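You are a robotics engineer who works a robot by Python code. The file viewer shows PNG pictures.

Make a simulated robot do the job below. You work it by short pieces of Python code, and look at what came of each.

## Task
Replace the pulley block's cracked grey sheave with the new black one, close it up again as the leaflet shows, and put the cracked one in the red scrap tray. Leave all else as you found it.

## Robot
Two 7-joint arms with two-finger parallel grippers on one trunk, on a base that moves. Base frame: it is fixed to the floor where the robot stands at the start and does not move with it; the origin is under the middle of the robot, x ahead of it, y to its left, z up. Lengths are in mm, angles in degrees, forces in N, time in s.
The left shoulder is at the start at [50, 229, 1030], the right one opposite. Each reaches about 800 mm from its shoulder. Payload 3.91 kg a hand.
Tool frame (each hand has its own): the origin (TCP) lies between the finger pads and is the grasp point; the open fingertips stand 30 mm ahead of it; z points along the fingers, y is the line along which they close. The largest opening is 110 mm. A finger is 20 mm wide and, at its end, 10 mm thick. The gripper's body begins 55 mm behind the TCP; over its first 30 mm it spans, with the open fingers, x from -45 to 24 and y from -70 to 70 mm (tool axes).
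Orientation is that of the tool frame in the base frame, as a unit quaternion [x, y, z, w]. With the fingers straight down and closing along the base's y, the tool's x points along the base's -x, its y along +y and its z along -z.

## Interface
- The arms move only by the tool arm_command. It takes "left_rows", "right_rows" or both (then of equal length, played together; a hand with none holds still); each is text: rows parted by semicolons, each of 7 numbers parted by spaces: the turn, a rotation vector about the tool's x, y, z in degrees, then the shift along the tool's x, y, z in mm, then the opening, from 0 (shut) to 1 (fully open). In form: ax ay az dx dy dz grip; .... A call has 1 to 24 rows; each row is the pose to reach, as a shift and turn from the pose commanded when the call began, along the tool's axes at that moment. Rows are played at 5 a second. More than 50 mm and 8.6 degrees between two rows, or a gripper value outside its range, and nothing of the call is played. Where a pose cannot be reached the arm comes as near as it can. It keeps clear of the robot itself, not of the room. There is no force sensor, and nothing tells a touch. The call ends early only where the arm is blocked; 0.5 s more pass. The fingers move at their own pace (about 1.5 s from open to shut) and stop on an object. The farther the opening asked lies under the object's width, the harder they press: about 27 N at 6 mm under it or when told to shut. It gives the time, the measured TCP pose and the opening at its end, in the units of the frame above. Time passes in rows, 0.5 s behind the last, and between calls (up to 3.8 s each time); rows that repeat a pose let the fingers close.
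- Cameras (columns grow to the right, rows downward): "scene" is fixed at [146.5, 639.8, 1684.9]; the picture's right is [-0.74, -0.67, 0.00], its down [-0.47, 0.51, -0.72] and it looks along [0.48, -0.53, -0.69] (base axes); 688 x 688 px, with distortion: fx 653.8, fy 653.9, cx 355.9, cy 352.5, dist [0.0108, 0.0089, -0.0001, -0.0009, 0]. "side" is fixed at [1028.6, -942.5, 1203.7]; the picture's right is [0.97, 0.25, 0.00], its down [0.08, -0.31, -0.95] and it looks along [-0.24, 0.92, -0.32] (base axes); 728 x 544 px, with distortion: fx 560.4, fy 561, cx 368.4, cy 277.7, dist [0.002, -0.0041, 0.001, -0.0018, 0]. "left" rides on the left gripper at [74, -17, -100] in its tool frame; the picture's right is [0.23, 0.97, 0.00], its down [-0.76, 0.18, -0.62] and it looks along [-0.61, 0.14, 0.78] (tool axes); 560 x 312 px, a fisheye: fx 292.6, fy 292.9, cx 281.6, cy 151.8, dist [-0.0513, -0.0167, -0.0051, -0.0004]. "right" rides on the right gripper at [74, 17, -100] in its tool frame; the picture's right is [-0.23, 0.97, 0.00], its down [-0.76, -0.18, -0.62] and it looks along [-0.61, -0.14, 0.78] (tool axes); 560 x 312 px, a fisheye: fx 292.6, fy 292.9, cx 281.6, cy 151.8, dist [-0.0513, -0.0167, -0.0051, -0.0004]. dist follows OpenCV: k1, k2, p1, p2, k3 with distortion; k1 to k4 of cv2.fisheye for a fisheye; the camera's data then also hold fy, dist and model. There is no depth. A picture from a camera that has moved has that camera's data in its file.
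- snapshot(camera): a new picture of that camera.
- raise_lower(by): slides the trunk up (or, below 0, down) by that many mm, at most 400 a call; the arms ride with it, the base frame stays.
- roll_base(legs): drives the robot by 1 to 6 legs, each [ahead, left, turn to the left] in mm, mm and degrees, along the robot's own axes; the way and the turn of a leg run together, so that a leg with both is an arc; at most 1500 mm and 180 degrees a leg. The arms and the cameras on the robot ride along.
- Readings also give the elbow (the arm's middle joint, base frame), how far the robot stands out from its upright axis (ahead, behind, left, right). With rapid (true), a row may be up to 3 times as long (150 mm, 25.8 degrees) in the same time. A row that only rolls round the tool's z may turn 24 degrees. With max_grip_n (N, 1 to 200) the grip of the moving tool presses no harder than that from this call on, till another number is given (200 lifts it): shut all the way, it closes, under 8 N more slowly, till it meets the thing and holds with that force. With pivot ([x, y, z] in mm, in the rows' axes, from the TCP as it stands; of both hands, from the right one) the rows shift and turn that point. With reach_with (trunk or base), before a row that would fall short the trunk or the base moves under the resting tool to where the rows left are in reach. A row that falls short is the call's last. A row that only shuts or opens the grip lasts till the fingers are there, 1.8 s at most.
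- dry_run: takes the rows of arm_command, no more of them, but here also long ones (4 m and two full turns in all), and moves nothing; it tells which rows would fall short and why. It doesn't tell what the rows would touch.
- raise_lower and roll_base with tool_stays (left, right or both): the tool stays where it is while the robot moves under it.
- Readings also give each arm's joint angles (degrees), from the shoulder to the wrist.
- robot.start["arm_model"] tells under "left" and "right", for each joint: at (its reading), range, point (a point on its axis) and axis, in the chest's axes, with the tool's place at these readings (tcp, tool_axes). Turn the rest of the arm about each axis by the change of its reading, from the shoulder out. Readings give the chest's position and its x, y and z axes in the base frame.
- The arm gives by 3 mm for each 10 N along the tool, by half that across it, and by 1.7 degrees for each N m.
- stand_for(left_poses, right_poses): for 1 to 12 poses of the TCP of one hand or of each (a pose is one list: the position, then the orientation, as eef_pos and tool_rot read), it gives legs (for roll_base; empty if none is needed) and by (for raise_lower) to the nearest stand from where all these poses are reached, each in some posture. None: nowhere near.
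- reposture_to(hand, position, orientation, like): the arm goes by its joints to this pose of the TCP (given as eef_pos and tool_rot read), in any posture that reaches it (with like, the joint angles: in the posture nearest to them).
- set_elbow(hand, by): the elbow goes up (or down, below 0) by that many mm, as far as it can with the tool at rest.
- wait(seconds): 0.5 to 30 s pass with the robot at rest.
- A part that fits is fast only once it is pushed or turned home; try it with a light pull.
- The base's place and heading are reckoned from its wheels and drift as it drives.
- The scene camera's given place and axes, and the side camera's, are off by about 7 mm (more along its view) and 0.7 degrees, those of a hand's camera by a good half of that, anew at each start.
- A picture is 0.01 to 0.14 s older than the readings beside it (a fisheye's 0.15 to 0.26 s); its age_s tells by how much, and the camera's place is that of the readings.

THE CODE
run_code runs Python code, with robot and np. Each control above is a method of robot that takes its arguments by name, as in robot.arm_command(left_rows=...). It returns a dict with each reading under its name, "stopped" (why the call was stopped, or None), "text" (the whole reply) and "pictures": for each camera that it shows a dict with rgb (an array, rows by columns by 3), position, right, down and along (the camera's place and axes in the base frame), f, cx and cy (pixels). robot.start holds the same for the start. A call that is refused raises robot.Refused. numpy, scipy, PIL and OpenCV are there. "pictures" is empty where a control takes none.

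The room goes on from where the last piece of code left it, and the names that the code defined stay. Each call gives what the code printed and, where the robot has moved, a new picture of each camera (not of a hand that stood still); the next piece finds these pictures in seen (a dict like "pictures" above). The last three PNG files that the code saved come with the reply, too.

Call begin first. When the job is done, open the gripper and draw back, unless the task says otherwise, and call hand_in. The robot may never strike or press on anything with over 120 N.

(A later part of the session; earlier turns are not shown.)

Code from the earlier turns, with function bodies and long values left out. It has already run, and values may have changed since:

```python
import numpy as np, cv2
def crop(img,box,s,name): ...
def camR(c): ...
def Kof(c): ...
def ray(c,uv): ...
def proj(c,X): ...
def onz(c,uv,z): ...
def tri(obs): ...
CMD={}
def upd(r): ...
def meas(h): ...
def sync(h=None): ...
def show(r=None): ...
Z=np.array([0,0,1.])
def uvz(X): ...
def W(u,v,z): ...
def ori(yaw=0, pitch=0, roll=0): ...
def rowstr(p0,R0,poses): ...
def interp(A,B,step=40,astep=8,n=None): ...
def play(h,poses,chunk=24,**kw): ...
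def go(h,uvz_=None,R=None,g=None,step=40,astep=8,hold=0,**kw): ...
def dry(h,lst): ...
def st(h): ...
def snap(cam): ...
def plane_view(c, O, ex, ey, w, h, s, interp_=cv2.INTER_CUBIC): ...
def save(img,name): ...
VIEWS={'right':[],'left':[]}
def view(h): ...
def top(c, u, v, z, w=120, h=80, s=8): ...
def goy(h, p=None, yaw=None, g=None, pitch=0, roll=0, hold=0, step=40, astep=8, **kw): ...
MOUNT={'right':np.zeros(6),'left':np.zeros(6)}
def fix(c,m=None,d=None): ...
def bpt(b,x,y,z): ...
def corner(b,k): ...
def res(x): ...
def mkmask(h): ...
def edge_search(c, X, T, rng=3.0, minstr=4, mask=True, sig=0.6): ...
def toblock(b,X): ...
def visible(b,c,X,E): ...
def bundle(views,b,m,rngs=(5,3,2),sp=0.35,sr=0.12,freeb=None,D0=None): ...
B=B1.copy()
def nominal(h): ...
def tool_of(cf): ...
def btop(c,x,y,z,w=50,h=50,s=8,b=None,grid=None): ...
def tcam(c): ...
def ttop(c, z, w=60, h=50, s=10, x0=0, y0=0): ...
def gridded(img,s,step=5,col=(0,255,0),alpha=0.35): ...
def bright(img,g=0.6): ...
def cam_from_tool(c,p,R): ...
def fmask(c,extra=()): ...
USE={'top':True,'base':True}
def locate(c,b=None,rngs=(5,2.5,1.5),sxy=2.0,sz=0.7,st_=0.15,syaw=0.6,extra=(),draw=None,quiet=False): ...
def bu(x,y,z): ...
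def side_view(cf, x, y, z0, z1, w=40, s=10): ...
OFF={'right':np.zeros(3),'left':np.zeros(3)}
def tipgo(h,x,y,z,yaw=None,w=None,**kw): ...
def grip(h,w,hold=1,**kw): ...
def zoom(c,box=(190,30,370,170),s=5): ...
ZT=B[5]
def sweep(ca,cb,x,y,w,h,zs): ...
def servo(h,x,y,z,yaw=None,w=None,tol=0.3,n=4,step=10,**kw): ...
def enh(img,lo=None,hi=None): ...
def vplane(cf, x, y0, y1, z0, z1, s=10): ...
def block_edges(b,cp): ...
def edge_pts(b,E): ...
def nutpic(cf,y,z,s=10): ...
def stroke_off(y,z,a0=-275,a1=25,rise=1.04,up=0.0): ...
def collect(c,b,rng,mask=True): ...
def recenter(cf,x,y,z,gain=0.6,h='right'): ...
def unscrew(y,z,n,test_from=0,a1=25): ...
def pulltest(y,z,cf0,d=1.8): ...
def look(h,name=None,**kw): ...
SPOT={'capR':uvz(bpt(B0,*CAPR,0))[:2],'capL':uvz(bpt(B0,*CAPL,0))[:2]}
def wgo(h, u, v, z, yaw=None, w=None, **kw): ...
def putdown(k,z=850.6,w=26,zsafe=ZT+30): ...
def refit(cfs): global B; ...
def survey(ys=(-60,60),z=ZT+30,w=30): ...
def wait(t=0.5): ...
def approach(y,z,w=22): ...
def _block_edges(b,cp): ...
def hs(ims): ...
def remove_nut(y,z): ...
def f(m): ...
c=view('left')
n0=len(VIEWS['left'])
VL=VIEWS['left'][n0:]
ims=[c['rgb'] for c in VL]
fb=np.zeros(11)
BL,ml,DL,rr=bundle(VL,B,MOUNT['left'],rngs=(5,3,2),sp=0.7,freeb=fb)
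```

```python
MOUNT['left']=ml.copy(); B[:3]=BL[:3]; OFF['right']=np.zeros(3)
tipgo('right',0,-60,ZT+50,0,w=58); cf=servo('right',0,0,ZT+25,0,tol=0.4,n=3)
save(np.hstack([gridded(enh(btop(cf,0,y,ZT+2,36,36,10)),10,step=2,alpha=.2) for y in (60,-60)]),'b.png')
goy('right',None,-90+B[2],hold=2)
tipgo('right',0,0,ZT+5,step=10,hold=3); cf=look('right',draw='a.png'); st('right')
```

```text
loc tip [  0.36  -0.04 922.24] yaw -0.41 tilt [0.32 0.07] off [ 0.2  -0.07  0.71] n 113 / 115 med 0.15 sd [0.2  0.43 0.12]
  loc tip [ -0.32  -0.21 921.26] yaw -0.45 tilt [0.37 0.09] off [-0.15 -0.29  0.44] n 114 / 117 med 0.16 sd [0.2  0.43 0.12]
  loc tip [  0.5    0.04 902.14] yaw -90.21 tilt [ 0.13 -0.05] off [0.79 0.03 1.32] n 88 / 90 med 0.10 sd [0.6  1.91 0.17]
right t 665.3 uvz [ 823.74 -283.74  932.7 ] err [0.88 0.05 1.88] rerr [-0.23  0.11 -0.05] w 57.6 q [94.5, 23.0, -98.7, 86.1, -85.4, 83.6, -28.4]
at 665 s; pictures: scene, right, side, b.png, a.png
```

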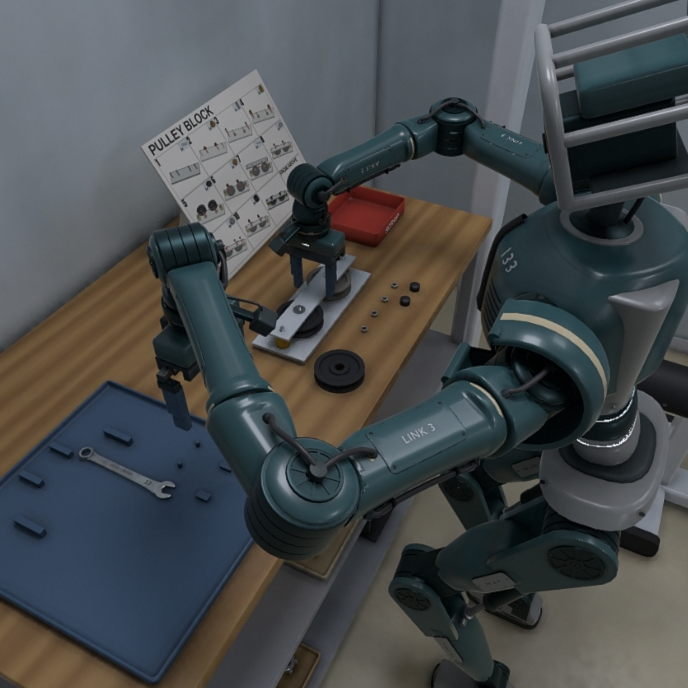

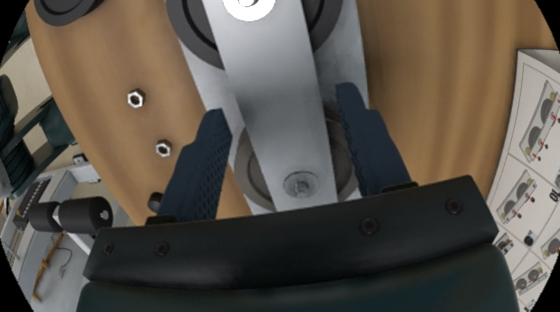

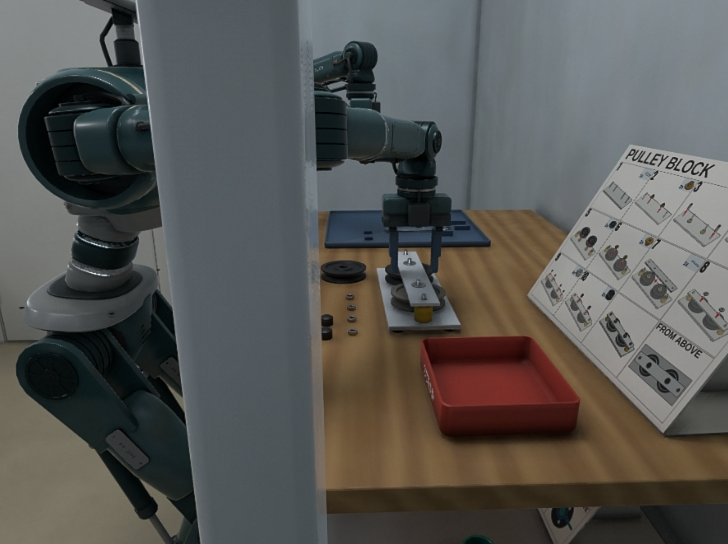

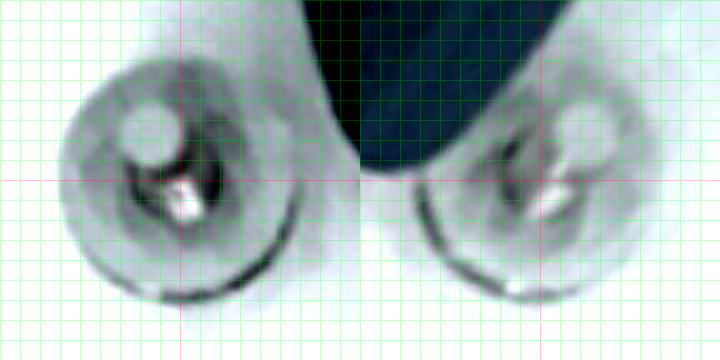

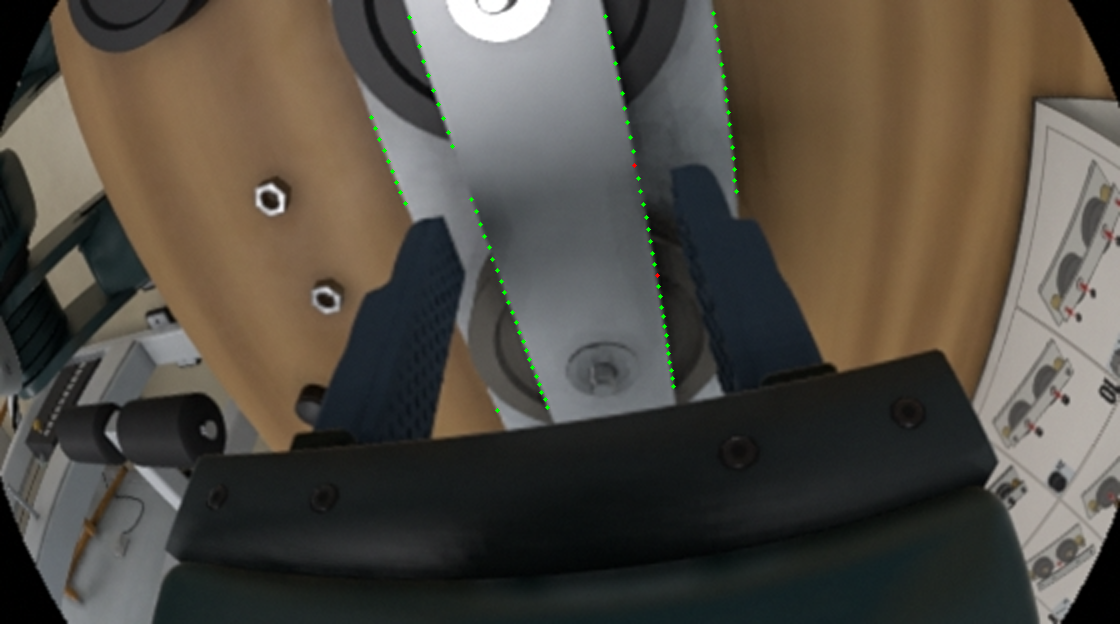

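```python
B[2]+=0.2
cf=servo('right',0,0,ZT-5.4,-90,tol=0.25,n=4,step=4)
grip('right',0,hold=2); st('right'); PL0=look('right')
ims=[PL0['raw']['rgb']]
for dz in (3,8,14):
    tipgo('right',0,0,ZT-5.4+dz,step=1,hold=2); st('right'); c=view('right'); ims.append(c['rgb'])
    globals()['PLup%d'%dz]=c
sd_=snap('side'); crop(sd_['rgb'],(360,225,480,345),7,'b.png')
save(np.vstack([np.hstack(ims[:2]),np.hstack(ims[2:])]),'a.png')
```

```text
loc tip [  0.25   0.16 892.33] yaw -90.20 tilt [ 0.16 -0.07] off [0.52 0.17 1.91] n 81 / 83 med 0.13 sd [0.61 1.91 0.16]
  loc tip [ -0.62   0.   891.43] yaw -90.23 tilt [ 0.17 -0.06] off [-0.1   0.16  2.21] n 80 / 82 med 0.12 sd [0.61 1.91 0.16]
  loc tip [  0.69   0.32 891.28] yaw -90.25 tilt [ 0.15 -0.05] off [0.72 0.49 2.31] n 79 / 82 med 0.11 sd [0.61 1.91 0.16]
  loc tip [ -0.79  -0.41 891.22] yaw -90.21 tilt [ 0.15 -0.06] off [-0.2   0.    2.37] n 80 / 82 med 0.11 sd [0.61 1.91 0.16]
right t 670.1 uvz [ 823.18 -284.2   921.1 ] err [0.62 0.02 2.25] rerr [-0.16  0.02 -0.25] w 43.7 q [93.5, 23.1, -99.2, 86.3, -86.3, 82.5, -28.1]
  loc tip [  0.04  -0.39 890.86] yaw -90.22 tilt [-0.24 -0.04] off [0.84 0.02 2.01] n 60 / 61 med 0.12 sd [0.61 1.91 0.17]
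right t 671.2 uvz [ 822.82 -283.67  921.2 ] err [ 0.26  0.54 -0.65] rerr [-0.23  0.11 -0.25] w 43.7 q [93.5, 23.0, -99.2, 86.4, -86.3, 82.6, -28.0]
right t 672.7 uvz [ 823.89 -284.62  929.  ] err [ 1.33 -0.4   2.15] rerr [-0.23  0.11 -0.25] w 43.7 q [94.1, 23.1, -98.8, 86.4, -85.8, 83.2, -28.1]
right t 674.4 uvz [ 821.92 -284.24  933.3 ] err [-0.64 -0.02  0.45] rerr [-0.23  0.11 -0.25] w 43.7 q [94.6, 23.3, -98.5, 86.6, -85.4, 83.7, -28.0]
at 674 s; pictures: scene, right, side, b.png, a.png
```

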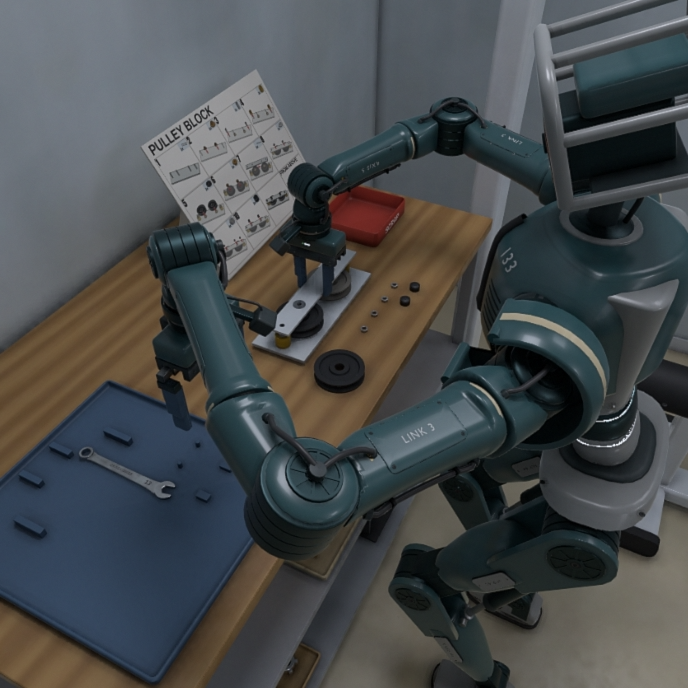

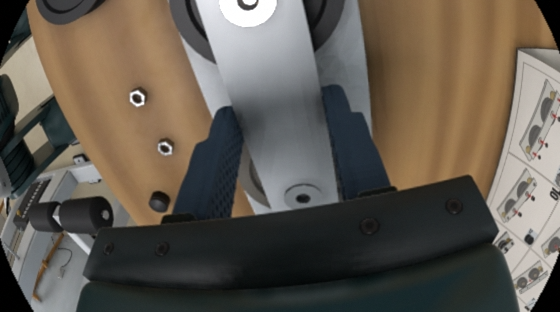

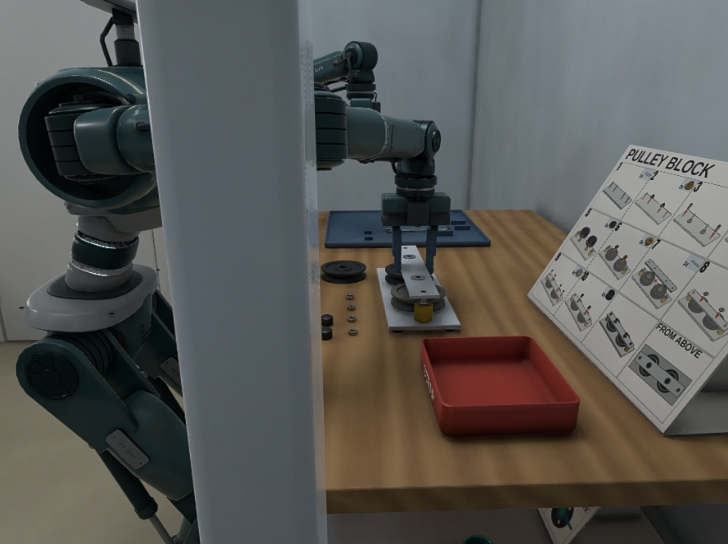

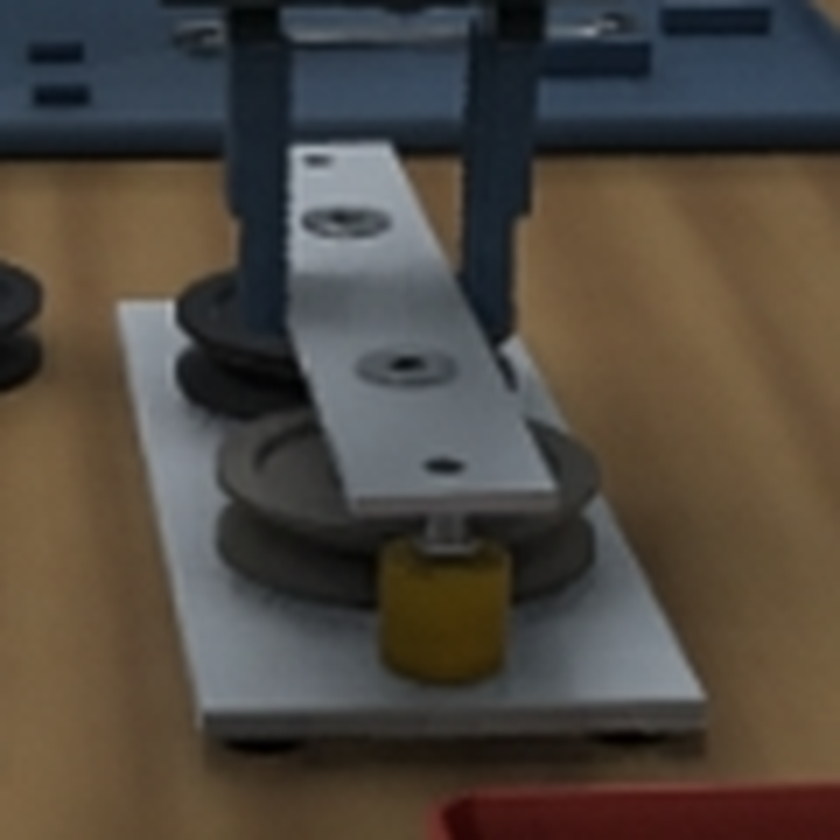

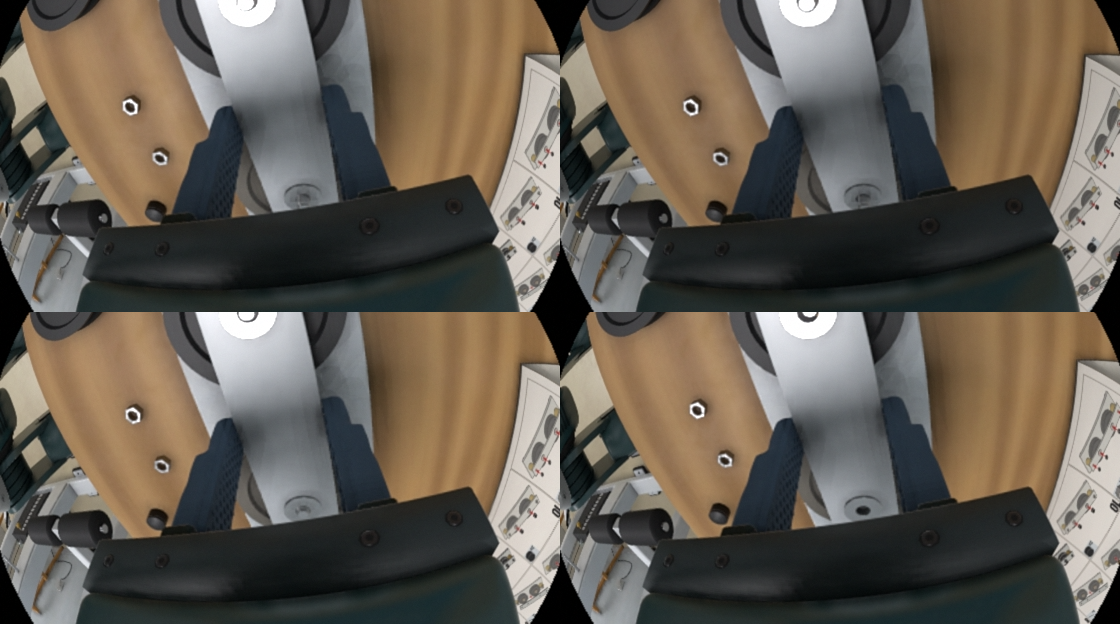

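```python
tipgo('right',0,0,ZT-5.4+20,step=1,hold=2); PLup20=view('right')
tipgo('right',0,0,ZT-5.4+35,step=3,hold=1)
dry('right',[((935,-300,956),ori(-89)),((935,-300,880),ori(-89))])
SPOT['plate']=np.array([932.,-300.])
wgo('right',932,-300,ZT+30,step=10,hold=1); st('right')
wgo('right',932,-300,856,step=6,hold=3); st('right'); c=view('right')
```

```text
every row is in reach
right t 680.6 uvz [ 931.45 -298.96  957.7 ] err [-0.55  1.04  1.17] rerr [-0.23  0.11 -0.09] w 43.7 q [93.9, 9.8, -96.3, 48.5, -83.5, 88.5, -52.5]
right t 683.6 uvz [ 932.59 -298.98  886.8 ] err [0.59 1.02 0.8 ] rerr [-0.23  0.11 -0.25] w 43.7 q [87.3, 8.9, -98.2, 46.6, -86.1, 82.0, -53.2]
at 684 s; pictures: scene, right, side
```

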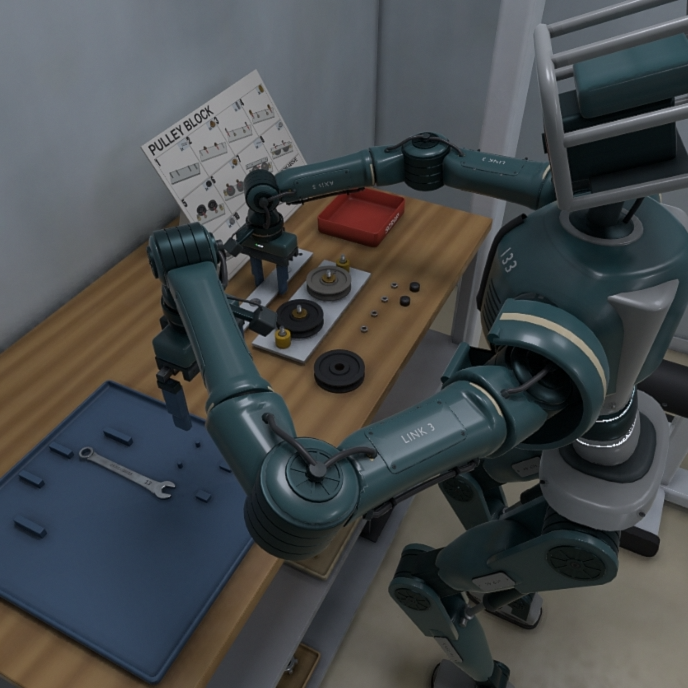

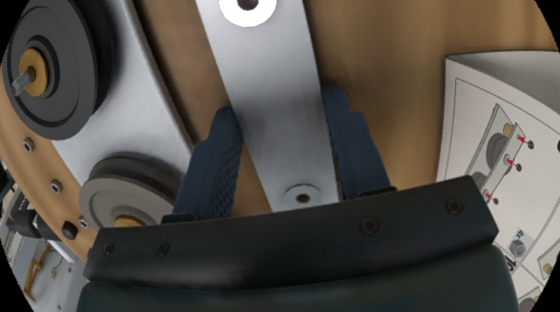

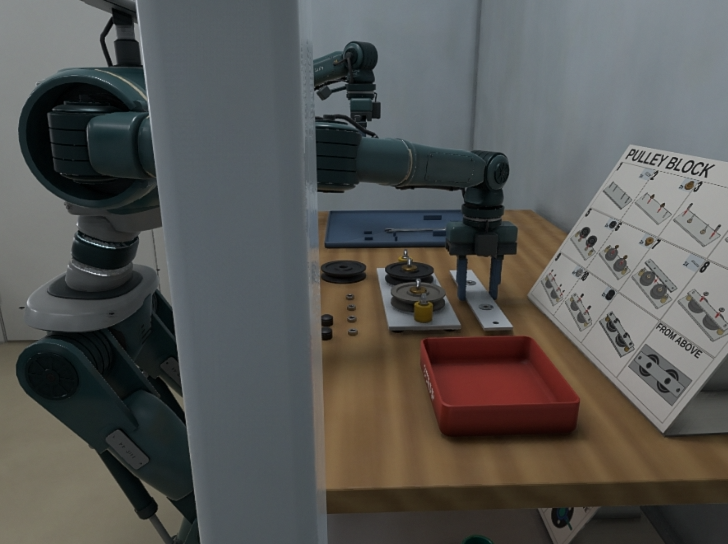

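```python
for z in (852,850.5,849.2,848):
    wgo('right',932,-300,z,step=1,hold=2); st('right')
    if meas('right')[0][2]-30-z>2.4: break
PLdown=view('right'); PLcmd=[CMD['right'][0].copy(),CMD['right'][1]]
wgo('right',932,-300,z+1,step=1,hold=1)
grip('right',58,hold=2); wgo('right',932,-300,870,step=5); wgo('right',932,-300,930,step=20)
goy('right',bu(0,-60,ZT+30+35),B[2],g=0.45,hold=4)
USE['top']=False
def visible(b,c,X,E):
    Pb=toblock(b,X); cb=toblock(b,c['position'])[0]; ok=np.ones(len(X),bool)
    def at(z): return Pb+(cb-Pb)*((z-Pb[:,2])/(cb[2]-Pb[:,2]))[:,None]
    base=E[:,0]==1
    if USE['top']:
        for z in (b[5],b[5]-4):
            q=at(z); ok&=~(base&(abs(q[:,0])<b[4]/2+3)&(abs(q[:,1])<b[3]/2+3))
    for z in (b[5]-8,b[5]-28):
        q=at(z); ok&=~(base&(np.hypot(q[:,0],abs(q[:,1])-60)<48))
        ok&=~(base&(np.hypot(q[:,0],abs(q[:,1])-123)<15))
    for z in (b[5]+8,b[5]+20):
        q=at(z); ok&=~(np.hypot(q[:,0],abs(q[:,1])-60)<14)
    q=at(b[5]+9); ok&=~(np.hypot(q[:,0],abs(q[:,1])-123)<9)
    return ok
cf=look('right',draw='a.png'); st('right')
save(np.hstack([gridded(bright(btop(cf,0,-60,ZT-5,100,100,6),.8),6,alpha=.2),gridded(bright(btop(cf,0,-60,ZT-5,40,40,15),.8),15,step=2,alpha=.2)]),'b.png')
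```

```text
right t 684.9 uvz [ 934.17 -299.97  884.3 ] err [2.17 0.03 2.3 ] rerr [-0.16  0.02 -0.25] w 43.7 q [87.0, 9.0, -98.3, 46.7, -86.3, 81.7, -53.2]
right t 685.8 uvz [ 931.52 -300.13  881.6 ] err [-0.48 -0.13  1.1 ] rerr [-0.16  0.02 -0.25] w 43.7 q [86.9, 9.2, -98.4, 47.0, -86.3, 81.5, -53.1]
right t 686.7 uvz [ 931.94 -299.41  881.4 ] err [-0.06  0.59  2.2 ] rerr [-0.16  0.02 -0.25] w 43.7 q [86.8, 9.1, -98.4, 46.8, -86.3, 81.4, -53.2]
right t 687.7 uvz [ 931.19 -298.78  879.9 ] err [-0.81  1.22  1.9 ] rerr [-0.16  0.02 -0.25] w 43.7 q [86.7, 9.0, -98.4, 46.7, -86.4, 81.3, -53.2]
  loc tip [ -0.07 -60.37 933.62] yaw 0.06 tilt [-0.03 -0.18] off [-0.05 -0.28  2.09] n 37 / 37 med 0.09 sd [0.48 0.42 0.34]
right t 694.9 uvz [ 823.94 -343.25  964.5 ] err [-0.32  0.57  2.97] rerr [-0.11  0.02  0.11] w 49.7 q [94.2, 32.7, -93.8, 90.6, -86.5, 88.6, -123.4]
at 695 s; pictures: scene, right, side, a.png, b.png
```

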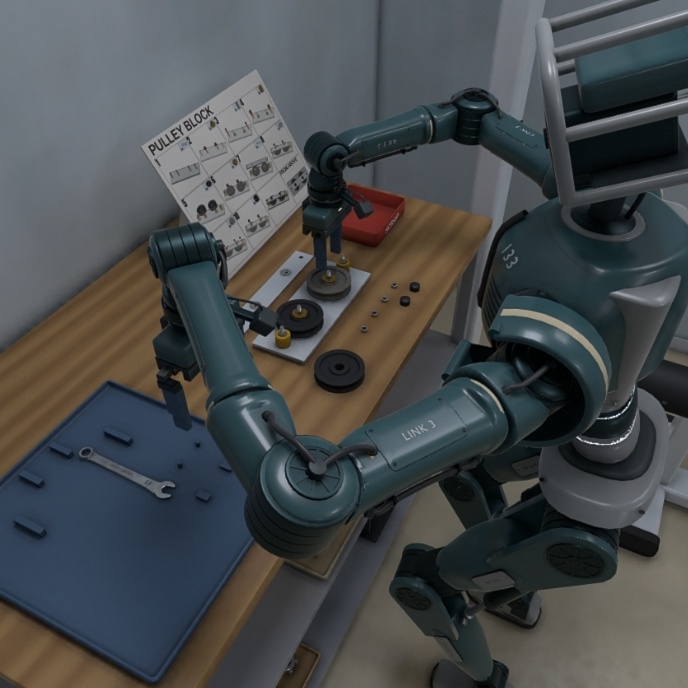

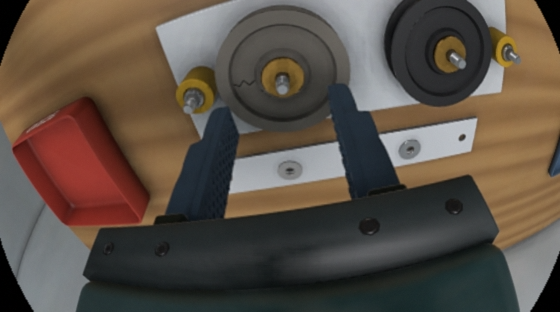

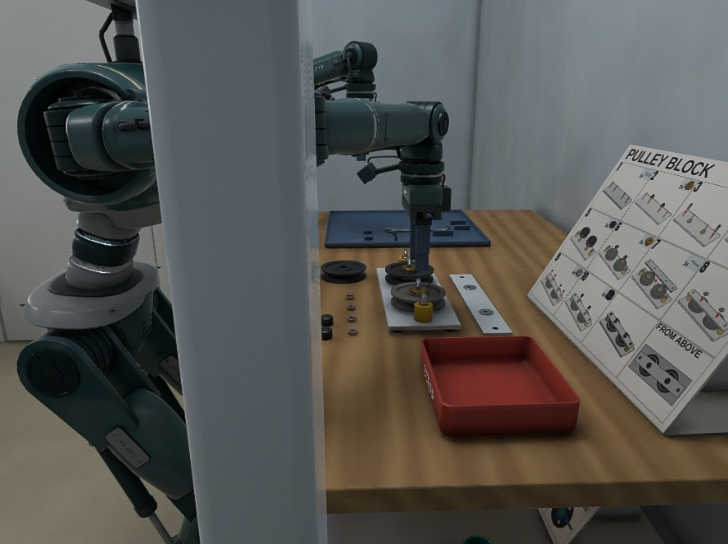

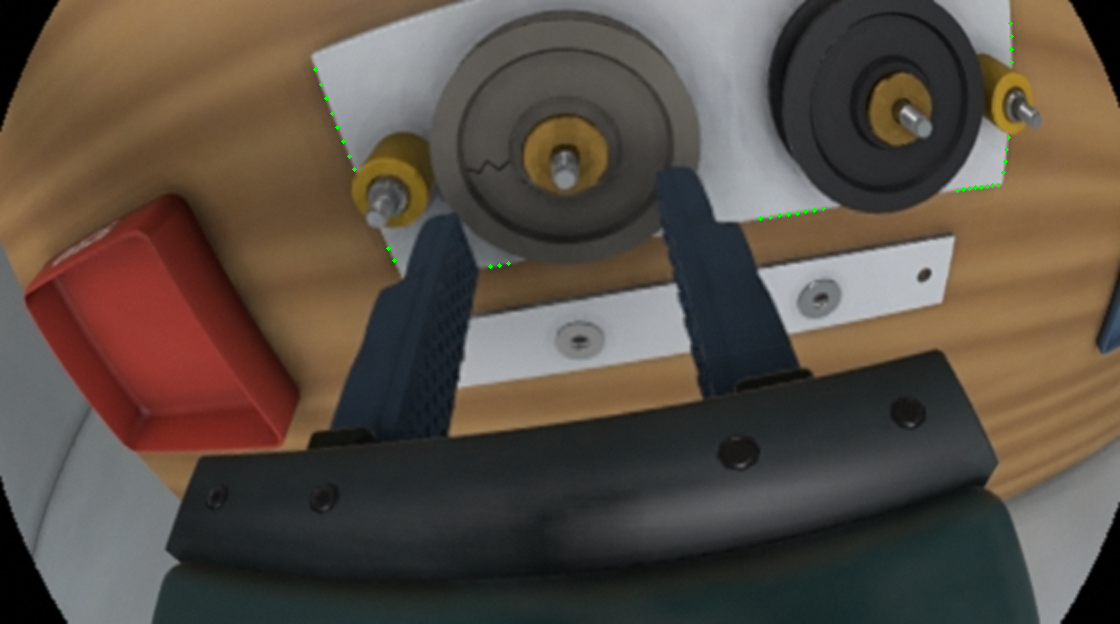

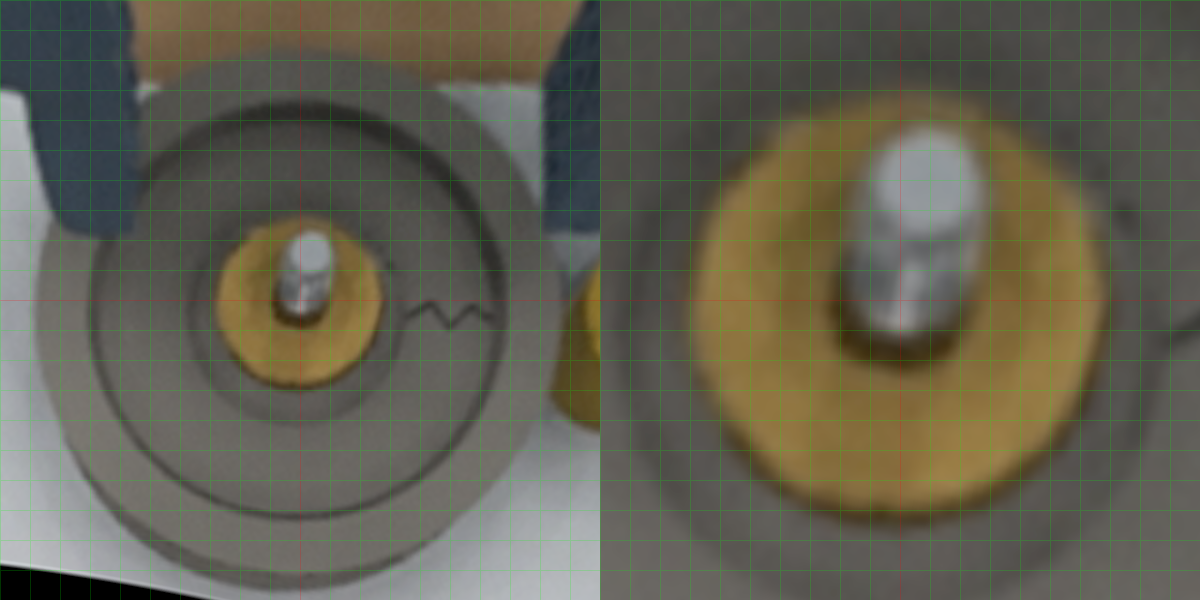

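```python
OFF['right']=np.array([0,0,2.0])
G0=cf
goy('right',bu(12,-60,ZT+30+22),B[2],g=0.6,pitch=35,hold=5); G1=look('right'); st('right')
goy('right',bu(-20,-60,ZT+30+45),B[2],g=0.9,pitch=0,hold=5); G2=look('right')
goy('right',bu(0,-60,ZT+30+40),B[2]-180,hold=5); G3=look('right')
goy('right',None,B[2],hold=1)
save(np.hstack([zoom(G1['raw'],(200,0,380,130),4),gridded(bright(vplane(G1,-13.7,-80,-40,ZT-18,ZT+8,20),.8),20,step=1,alpha=.15)]),'a.png')
save(np.hstack([gridded(bright(btop(c,0,-60,ZT-5,44,44,10),.8),10,step=2,alpha=.2) for c in (G1,G2,G3)]),'b.png')
```

```text
loc tip [ 28.79 -60.61 925.1 ] yaw -0.13 tilt [32.85  0.7 ] off [-0.4  -0.68  1.15] n 25 / 25 med 0.06 sd [0.7  0.44 0.42]
right t 697.0 uvz [ 835.47 -342.7   949.9 ] err [-0.79  0.91  1.37] rerr [ 0.36 -0.01  0.1 ] w 65.6 q [92.1, 41.3, -99.3, 114.5, -126.6, 73.1, -100.1]
  loc tip [-19.55 -61.49 942.92] yaw 0.12 tilt [-0.08 -0.04] off [ 0.51 -1.46  1.39] n 47 / 47 med 0.09 sd [0.49 0.43 0.31]
  loc tip [ -0.63 -60.45 936.73] yaw -179.93 tilt [-0.01  0.06] off [-0.62 -0.49  0.2 ] n 44 / 44 med 0.06 sd [0.39 0.46 0.36]
at 708 s; pictures: scene, right, side, a.png, b.png
```

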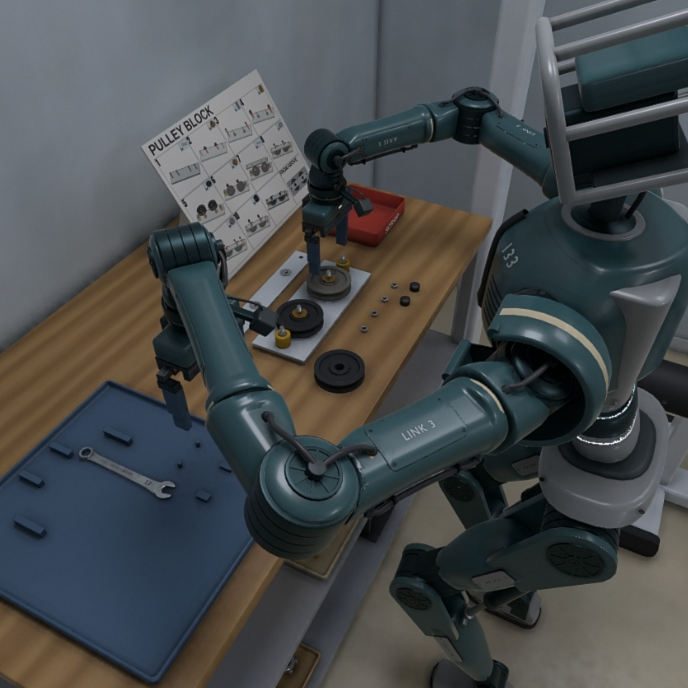

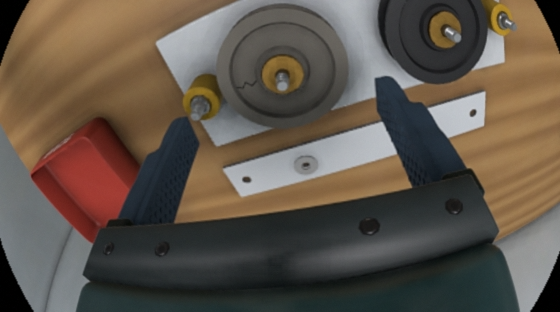

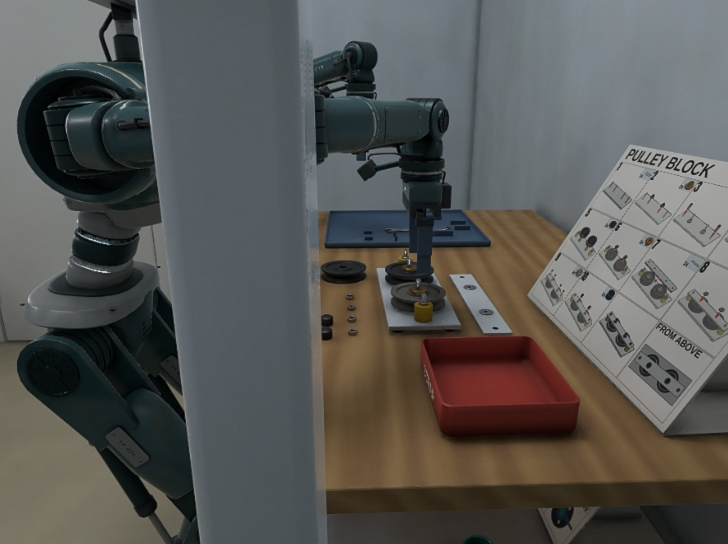

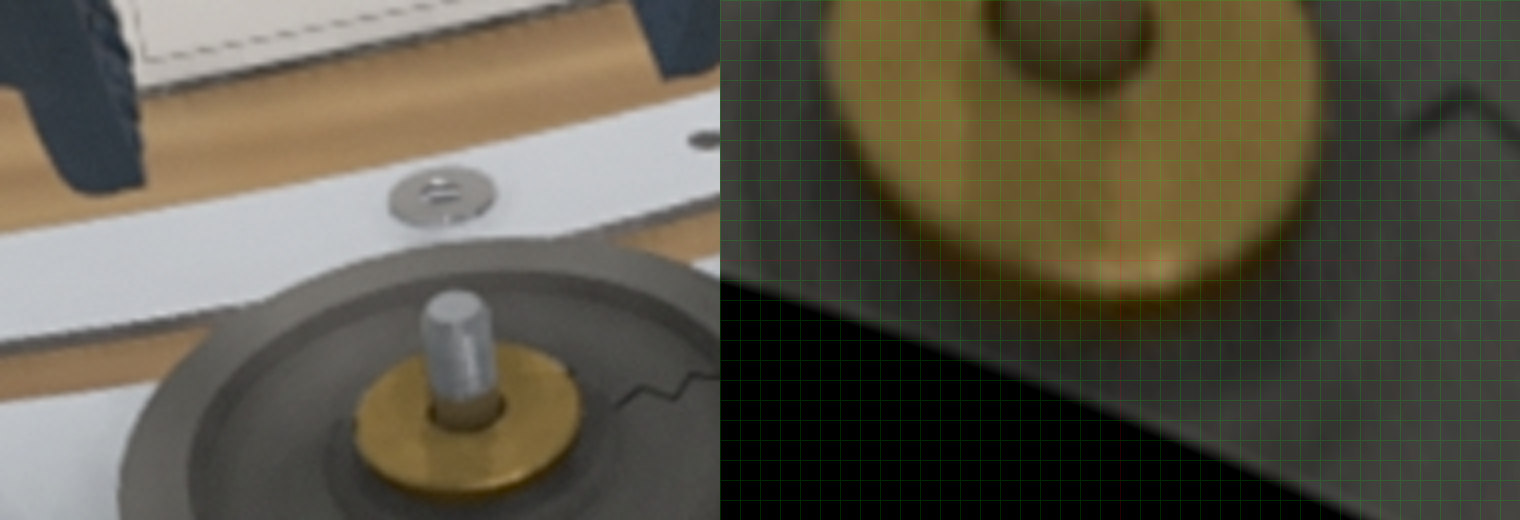

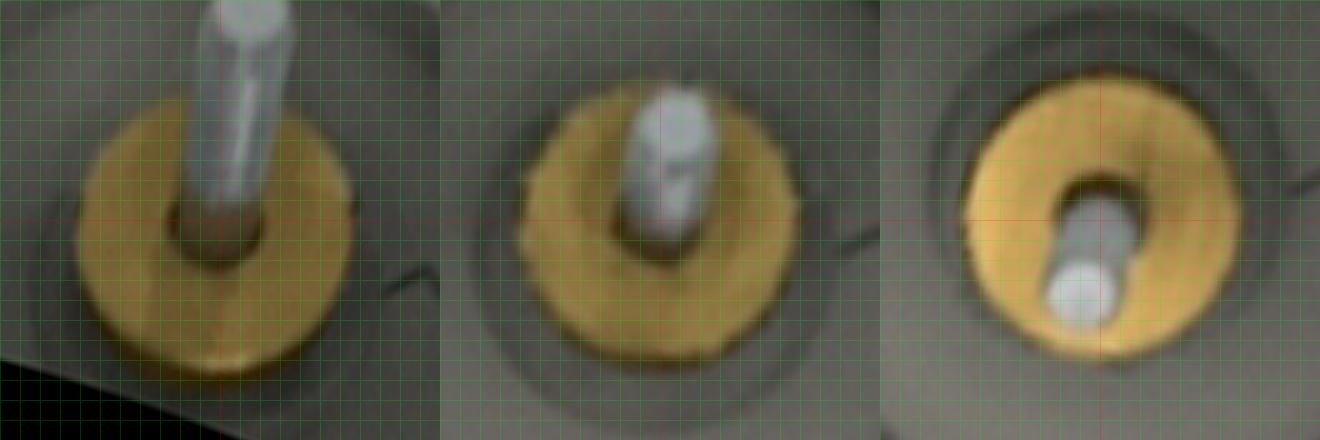

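```python
def servo(h,x,y,z,yaw=None,w=None,tol=0.35,n=4,step=10,gain=(0.8,0.5,0.4,0.4,0.3,0.3),**kw):
    for i in range(n):
        tipgo(h,x,y,z,yaw,w,step=step,hold=2); cf=look(h,**kw)
        e=cf['tip']-np.array([x,y,z])
        if np.abs(e).max()<tol: break
        if i<n-1: OFF[h]=OFF[h]+(bu(*(np.array([x,y,z])+e))-bu(x,y,z))*gain[i]
    return cf
tipgo('right',0,-60,915,0,w=36,hold=2)
cf=servo('right',0,-60,895,n=4)
cf=servo('right',0,-60,888.0,n=3,step=2); st('right')
save(np.hstack([zoom(cf['raw'],s=4),gridded(bright(ttop(cf,27,50,50,11),.8),11,step=2,alpha=.2)[:550].repeat(1,0)][:1]),'a.png')
save(gridded(bright(ttop(cf,27,50,50,11),.8),11,step=2,alpha=.2),'b.png')
```

```text
loc tip [  1.95 -60.45 894.9 ] yaw 0.15 tilt [0.08 0.12] off [ 1.92 -0.48  1.9 ] n 30 / 30 med 0.06 sd [0.46 0.39 0.37]
  loc tip [ -0.8  -59.87 894.17] yaw 0.16 tilt [0.11 0.06] off [ 0.71 -0.24  1.09] n 27 / 27 med 0.05 sd [0.49 0.39 0.34]
  loc tip [ -0.3  -59.71 894.21] yaw 0.09 tilt [0.06 0.04] off [ 0.84 -0.01  0.72] n 29 / 29 med 0.06 sd [0.45 0.39 0.33]
  loc tip [  0.21 -60.68 894.94] yaw 0.15 tilt [0.12 0.08] off [ 1.21 -0.88  1.13] n 29 / 29 med 0.04 sd [0.47 0.38 0.34]
  loc tip [ -0.41 -60.58 887.96] yaw 0.15 tilt [0.07 0.12] off [ 0.61 -0.8   1.15] n 25 / 25 med 0.06 sd [0.5  0.39 0.37]
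  loc tip [  0.5  -60.31 888.22] yaw 0.10 tilt [0.08 0.08] off [ 1.19 -0.97  1.38] n 27 / 27 med 0.05 sd [0.45 0.39 0.34]
  loc tip [  0.24 -60.04 888.09] yaw 0.13 tilt [0.08 0.08] off [ 1.18 -0.85  1.36] n 26 / 26 med 0.05 sd [0.47 0.39 0.37]
right t 714.7 uvz [ 822.89 -342.93  918.4 ] err [-0.39  0.1   1.67] rerr [ 0.1  -0.13  0.34] w 36.2 q [91.1, 32.4, -97.6, 90.6, -89.2, 82.9, -123.2]
at 715 s; pictures: scene, right, side, a.png, b.png
```

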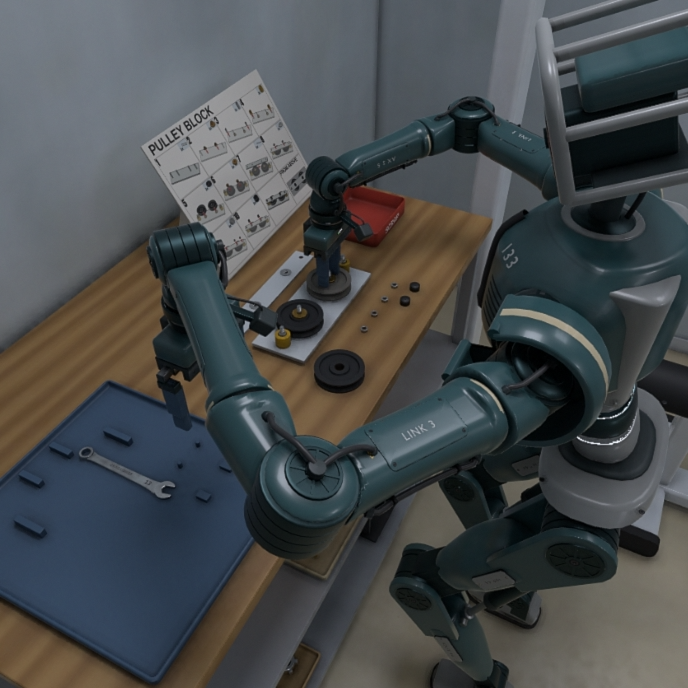

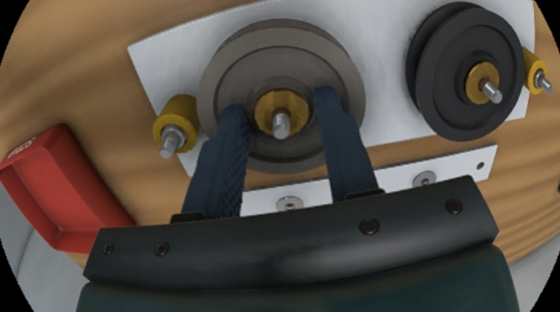

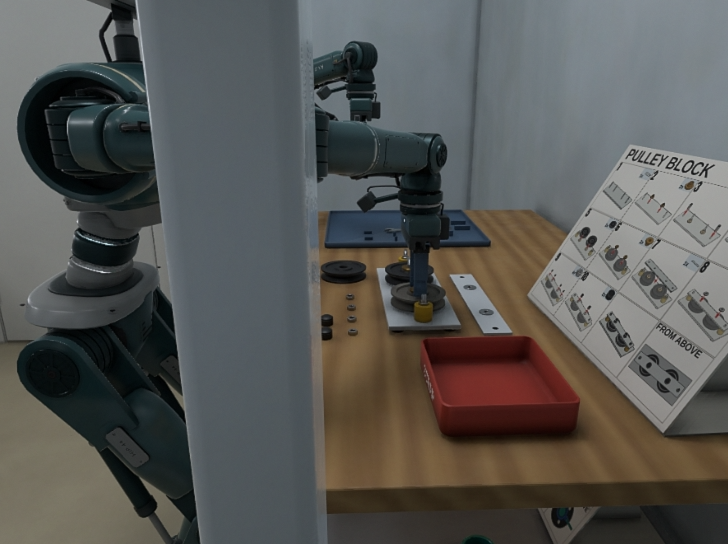

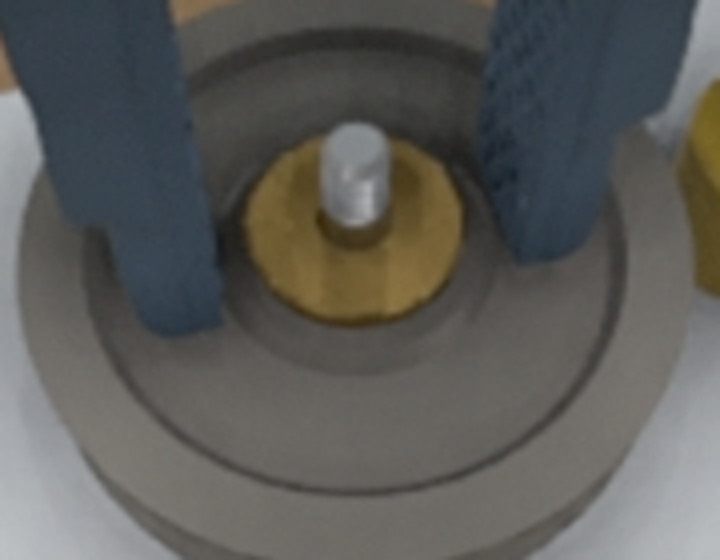

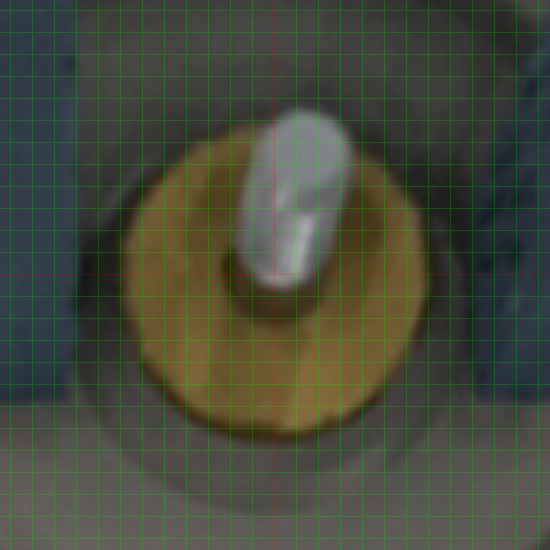

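```python
tipgo('right',0,-60,889.2,step=1,hold=1); grip('right',31); st('right')
for z in (888.2,887.4,886.6):
    tipgo('right',0,-60,z,step=1,hold=2); cf=look('right',sz=2)
```

```text
right t 716.2 uvz [ 823.79 -342.37  919.2 ] err [0.5  0.67 1.27] rerr [ 0.1  -0.13  0.34] w 30.9 q [91.2, 32.4, -97.5, 90.6, -89.1, 83.0, -123.1]
  loc tip [  0.1  -59.6  888.41] yaw 0.15 tilt [0.04 0.07] off [ 1.06 -0.42  1.48] n 27 / 27 med 0.06 sd [0.5  0.41 0.4 ]
  loc tip [  0.03 -59.53 887.8 ] yaw 0.10 tilt [0.07 0.05] off [ 0.97 -0.33  1.67] n 27 / 27 med 0.08 sd [0.5  0.41 0.41]
  loc tip [  0.03 -59.53 887.76] yaw 0.09 tilt [ 0.06 -0.  ] off [ 0.97 -0.31  2.43] n 27 / 27 med 0.07 sd [0.5  0.41 0.4 ]
at 718 s; pictures: scene, right, side
```

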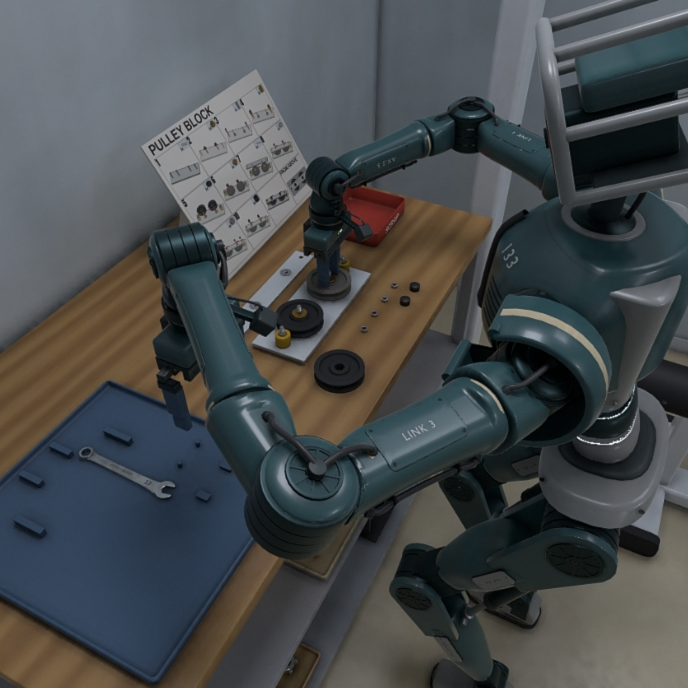

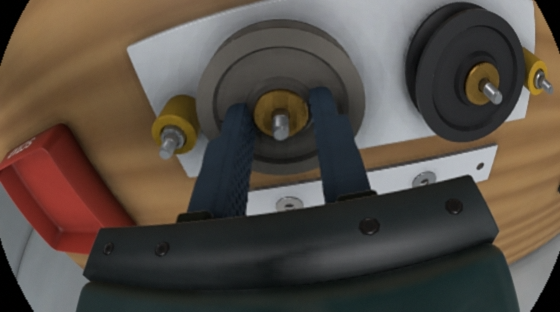

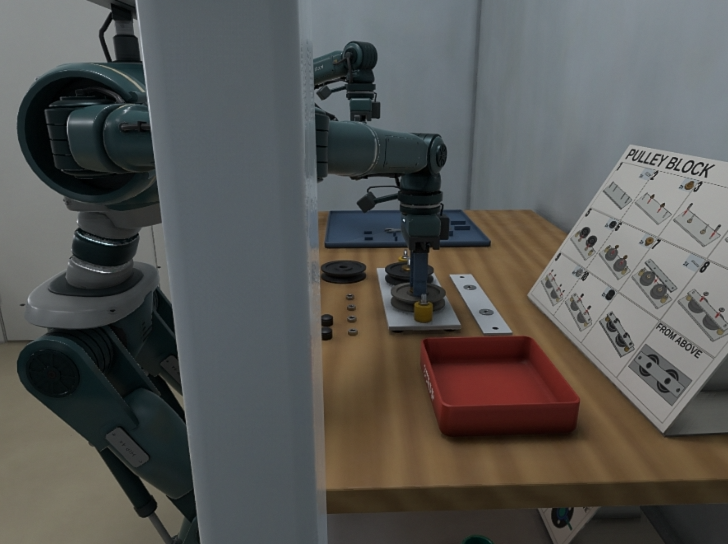

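```python
tipgo('right',0,-60.2,887.7,step=1,hold=1); grip('right',0,hold=2); st('right'); c0=look('right'); ims=[zoom(c0['raw'],s=2.6)]
for z in (892,903):
    tipgo('right',0,-60.2,z,step=1,hold=2); c1=look('right'); ims.append(zoom(c1['raw'],s=2.6))
st('right'); save(hs(ims),'a.png')
```

```text
right t 720.0 uvz [ 821.42 -342.6   917.4 ] err [-1.86  0.63  0.97] rerr [-0.02 -0.11  0.34] w 26.9 q [91.1, 32.6, -97.6, 90.9, -89.3, 82.9, -123.0]
  loc tip [ -0.8  -60.14 887.66] yaw 0.20 tilt [0.06 0.05] off [ 0.15 -0.76  1.23] n 28 / 28 med 0.08 sd [0.47 0.39 0.37]
  loc tip [ -0.88 -59.45 892.05] yaw 0.08 tilt [ 0.09 -0.08] off [ 0.04 -0.01  1.32] n 30 / 30 med 0.09 sd [0.47 0.39 0.36]
  loc tip [ -0.5  -60.06 902.53] yaw 0.15 tilt [0.05 0.01] off [ 0.45 -0.65  0.8 ] n 36 / 36 med 0.07 sd [0.44 0.38 0.33]
right t 724.3 uvz [ 823.4  -342.98  933.4 ] err [0.11 0.26 1.67] rerr [-0.02 -0.11  0.34] w 26.9 q [92.4, 32.6, -96.7, 90.9, -88.1, 84.4, -123.2]
at 724 s; pictures: scene, right, side, a.png
```

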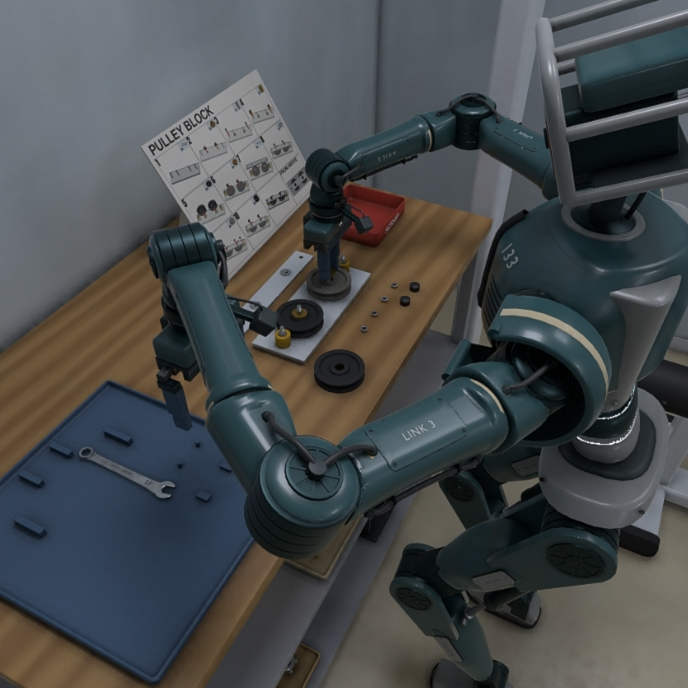

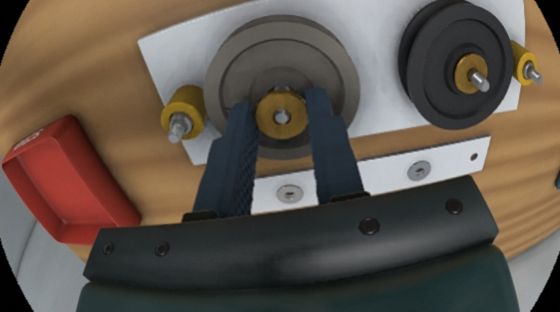

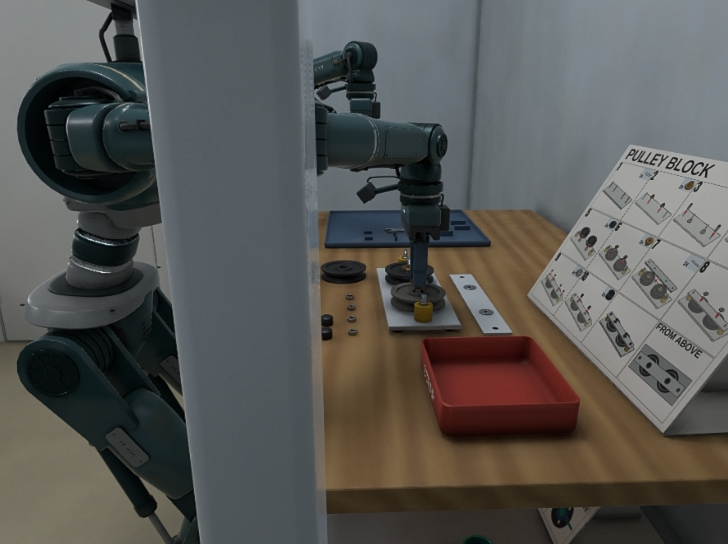

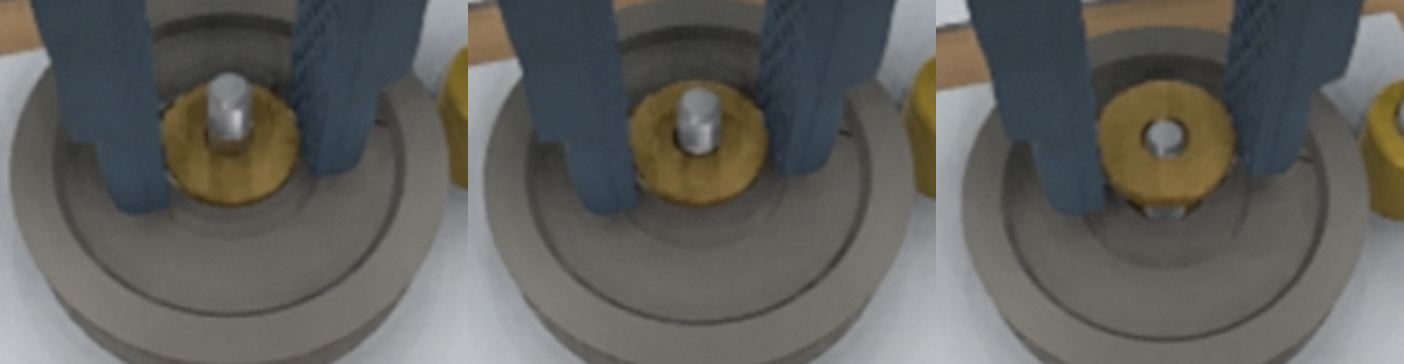

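```python
tipgo('right',0,-60.2,921,step=1.5); tipgo('right',0,-60.2,935,step=5,hold=2); BU1=look('right'); st('right')
sd_=snap('side'); crop(sd_['rgb'],(385,245,455,325),10,'b.png')
p=BU1['tool'][0]; print(proj(sd_,p-30*Z),proj(sd_,p-40*Z))
save(np.hstack([zoom(BU1['raw'],s=4),gridded(bright(ttop(BU1,27,50,50,11.2),.8),11.2,step=2,alpha=.2)]),'a.png')
```

```text
loc tip [  0.13 -60.4  934.21] yaw 0.19 tilt [0.06 0.14] off [ 1.09 -1.04  0.48] n 42 / 42 med 0.08 sd [0.45 0.42 0.31]
right t 728.1 uvz [ 823.74 -342.87  962.5 ] err [ 0.45  0.36 -1.23] rerr [ 0.1  -0.13  0.34] w 26.9 q [95.1, 32.8, -94.9, 91.0, -85.8, 87.7, -123.4]
[416.4 265.5] [416.23 271.45]
at 728 s; pictures: scene, right, side, b.png, a.png
```

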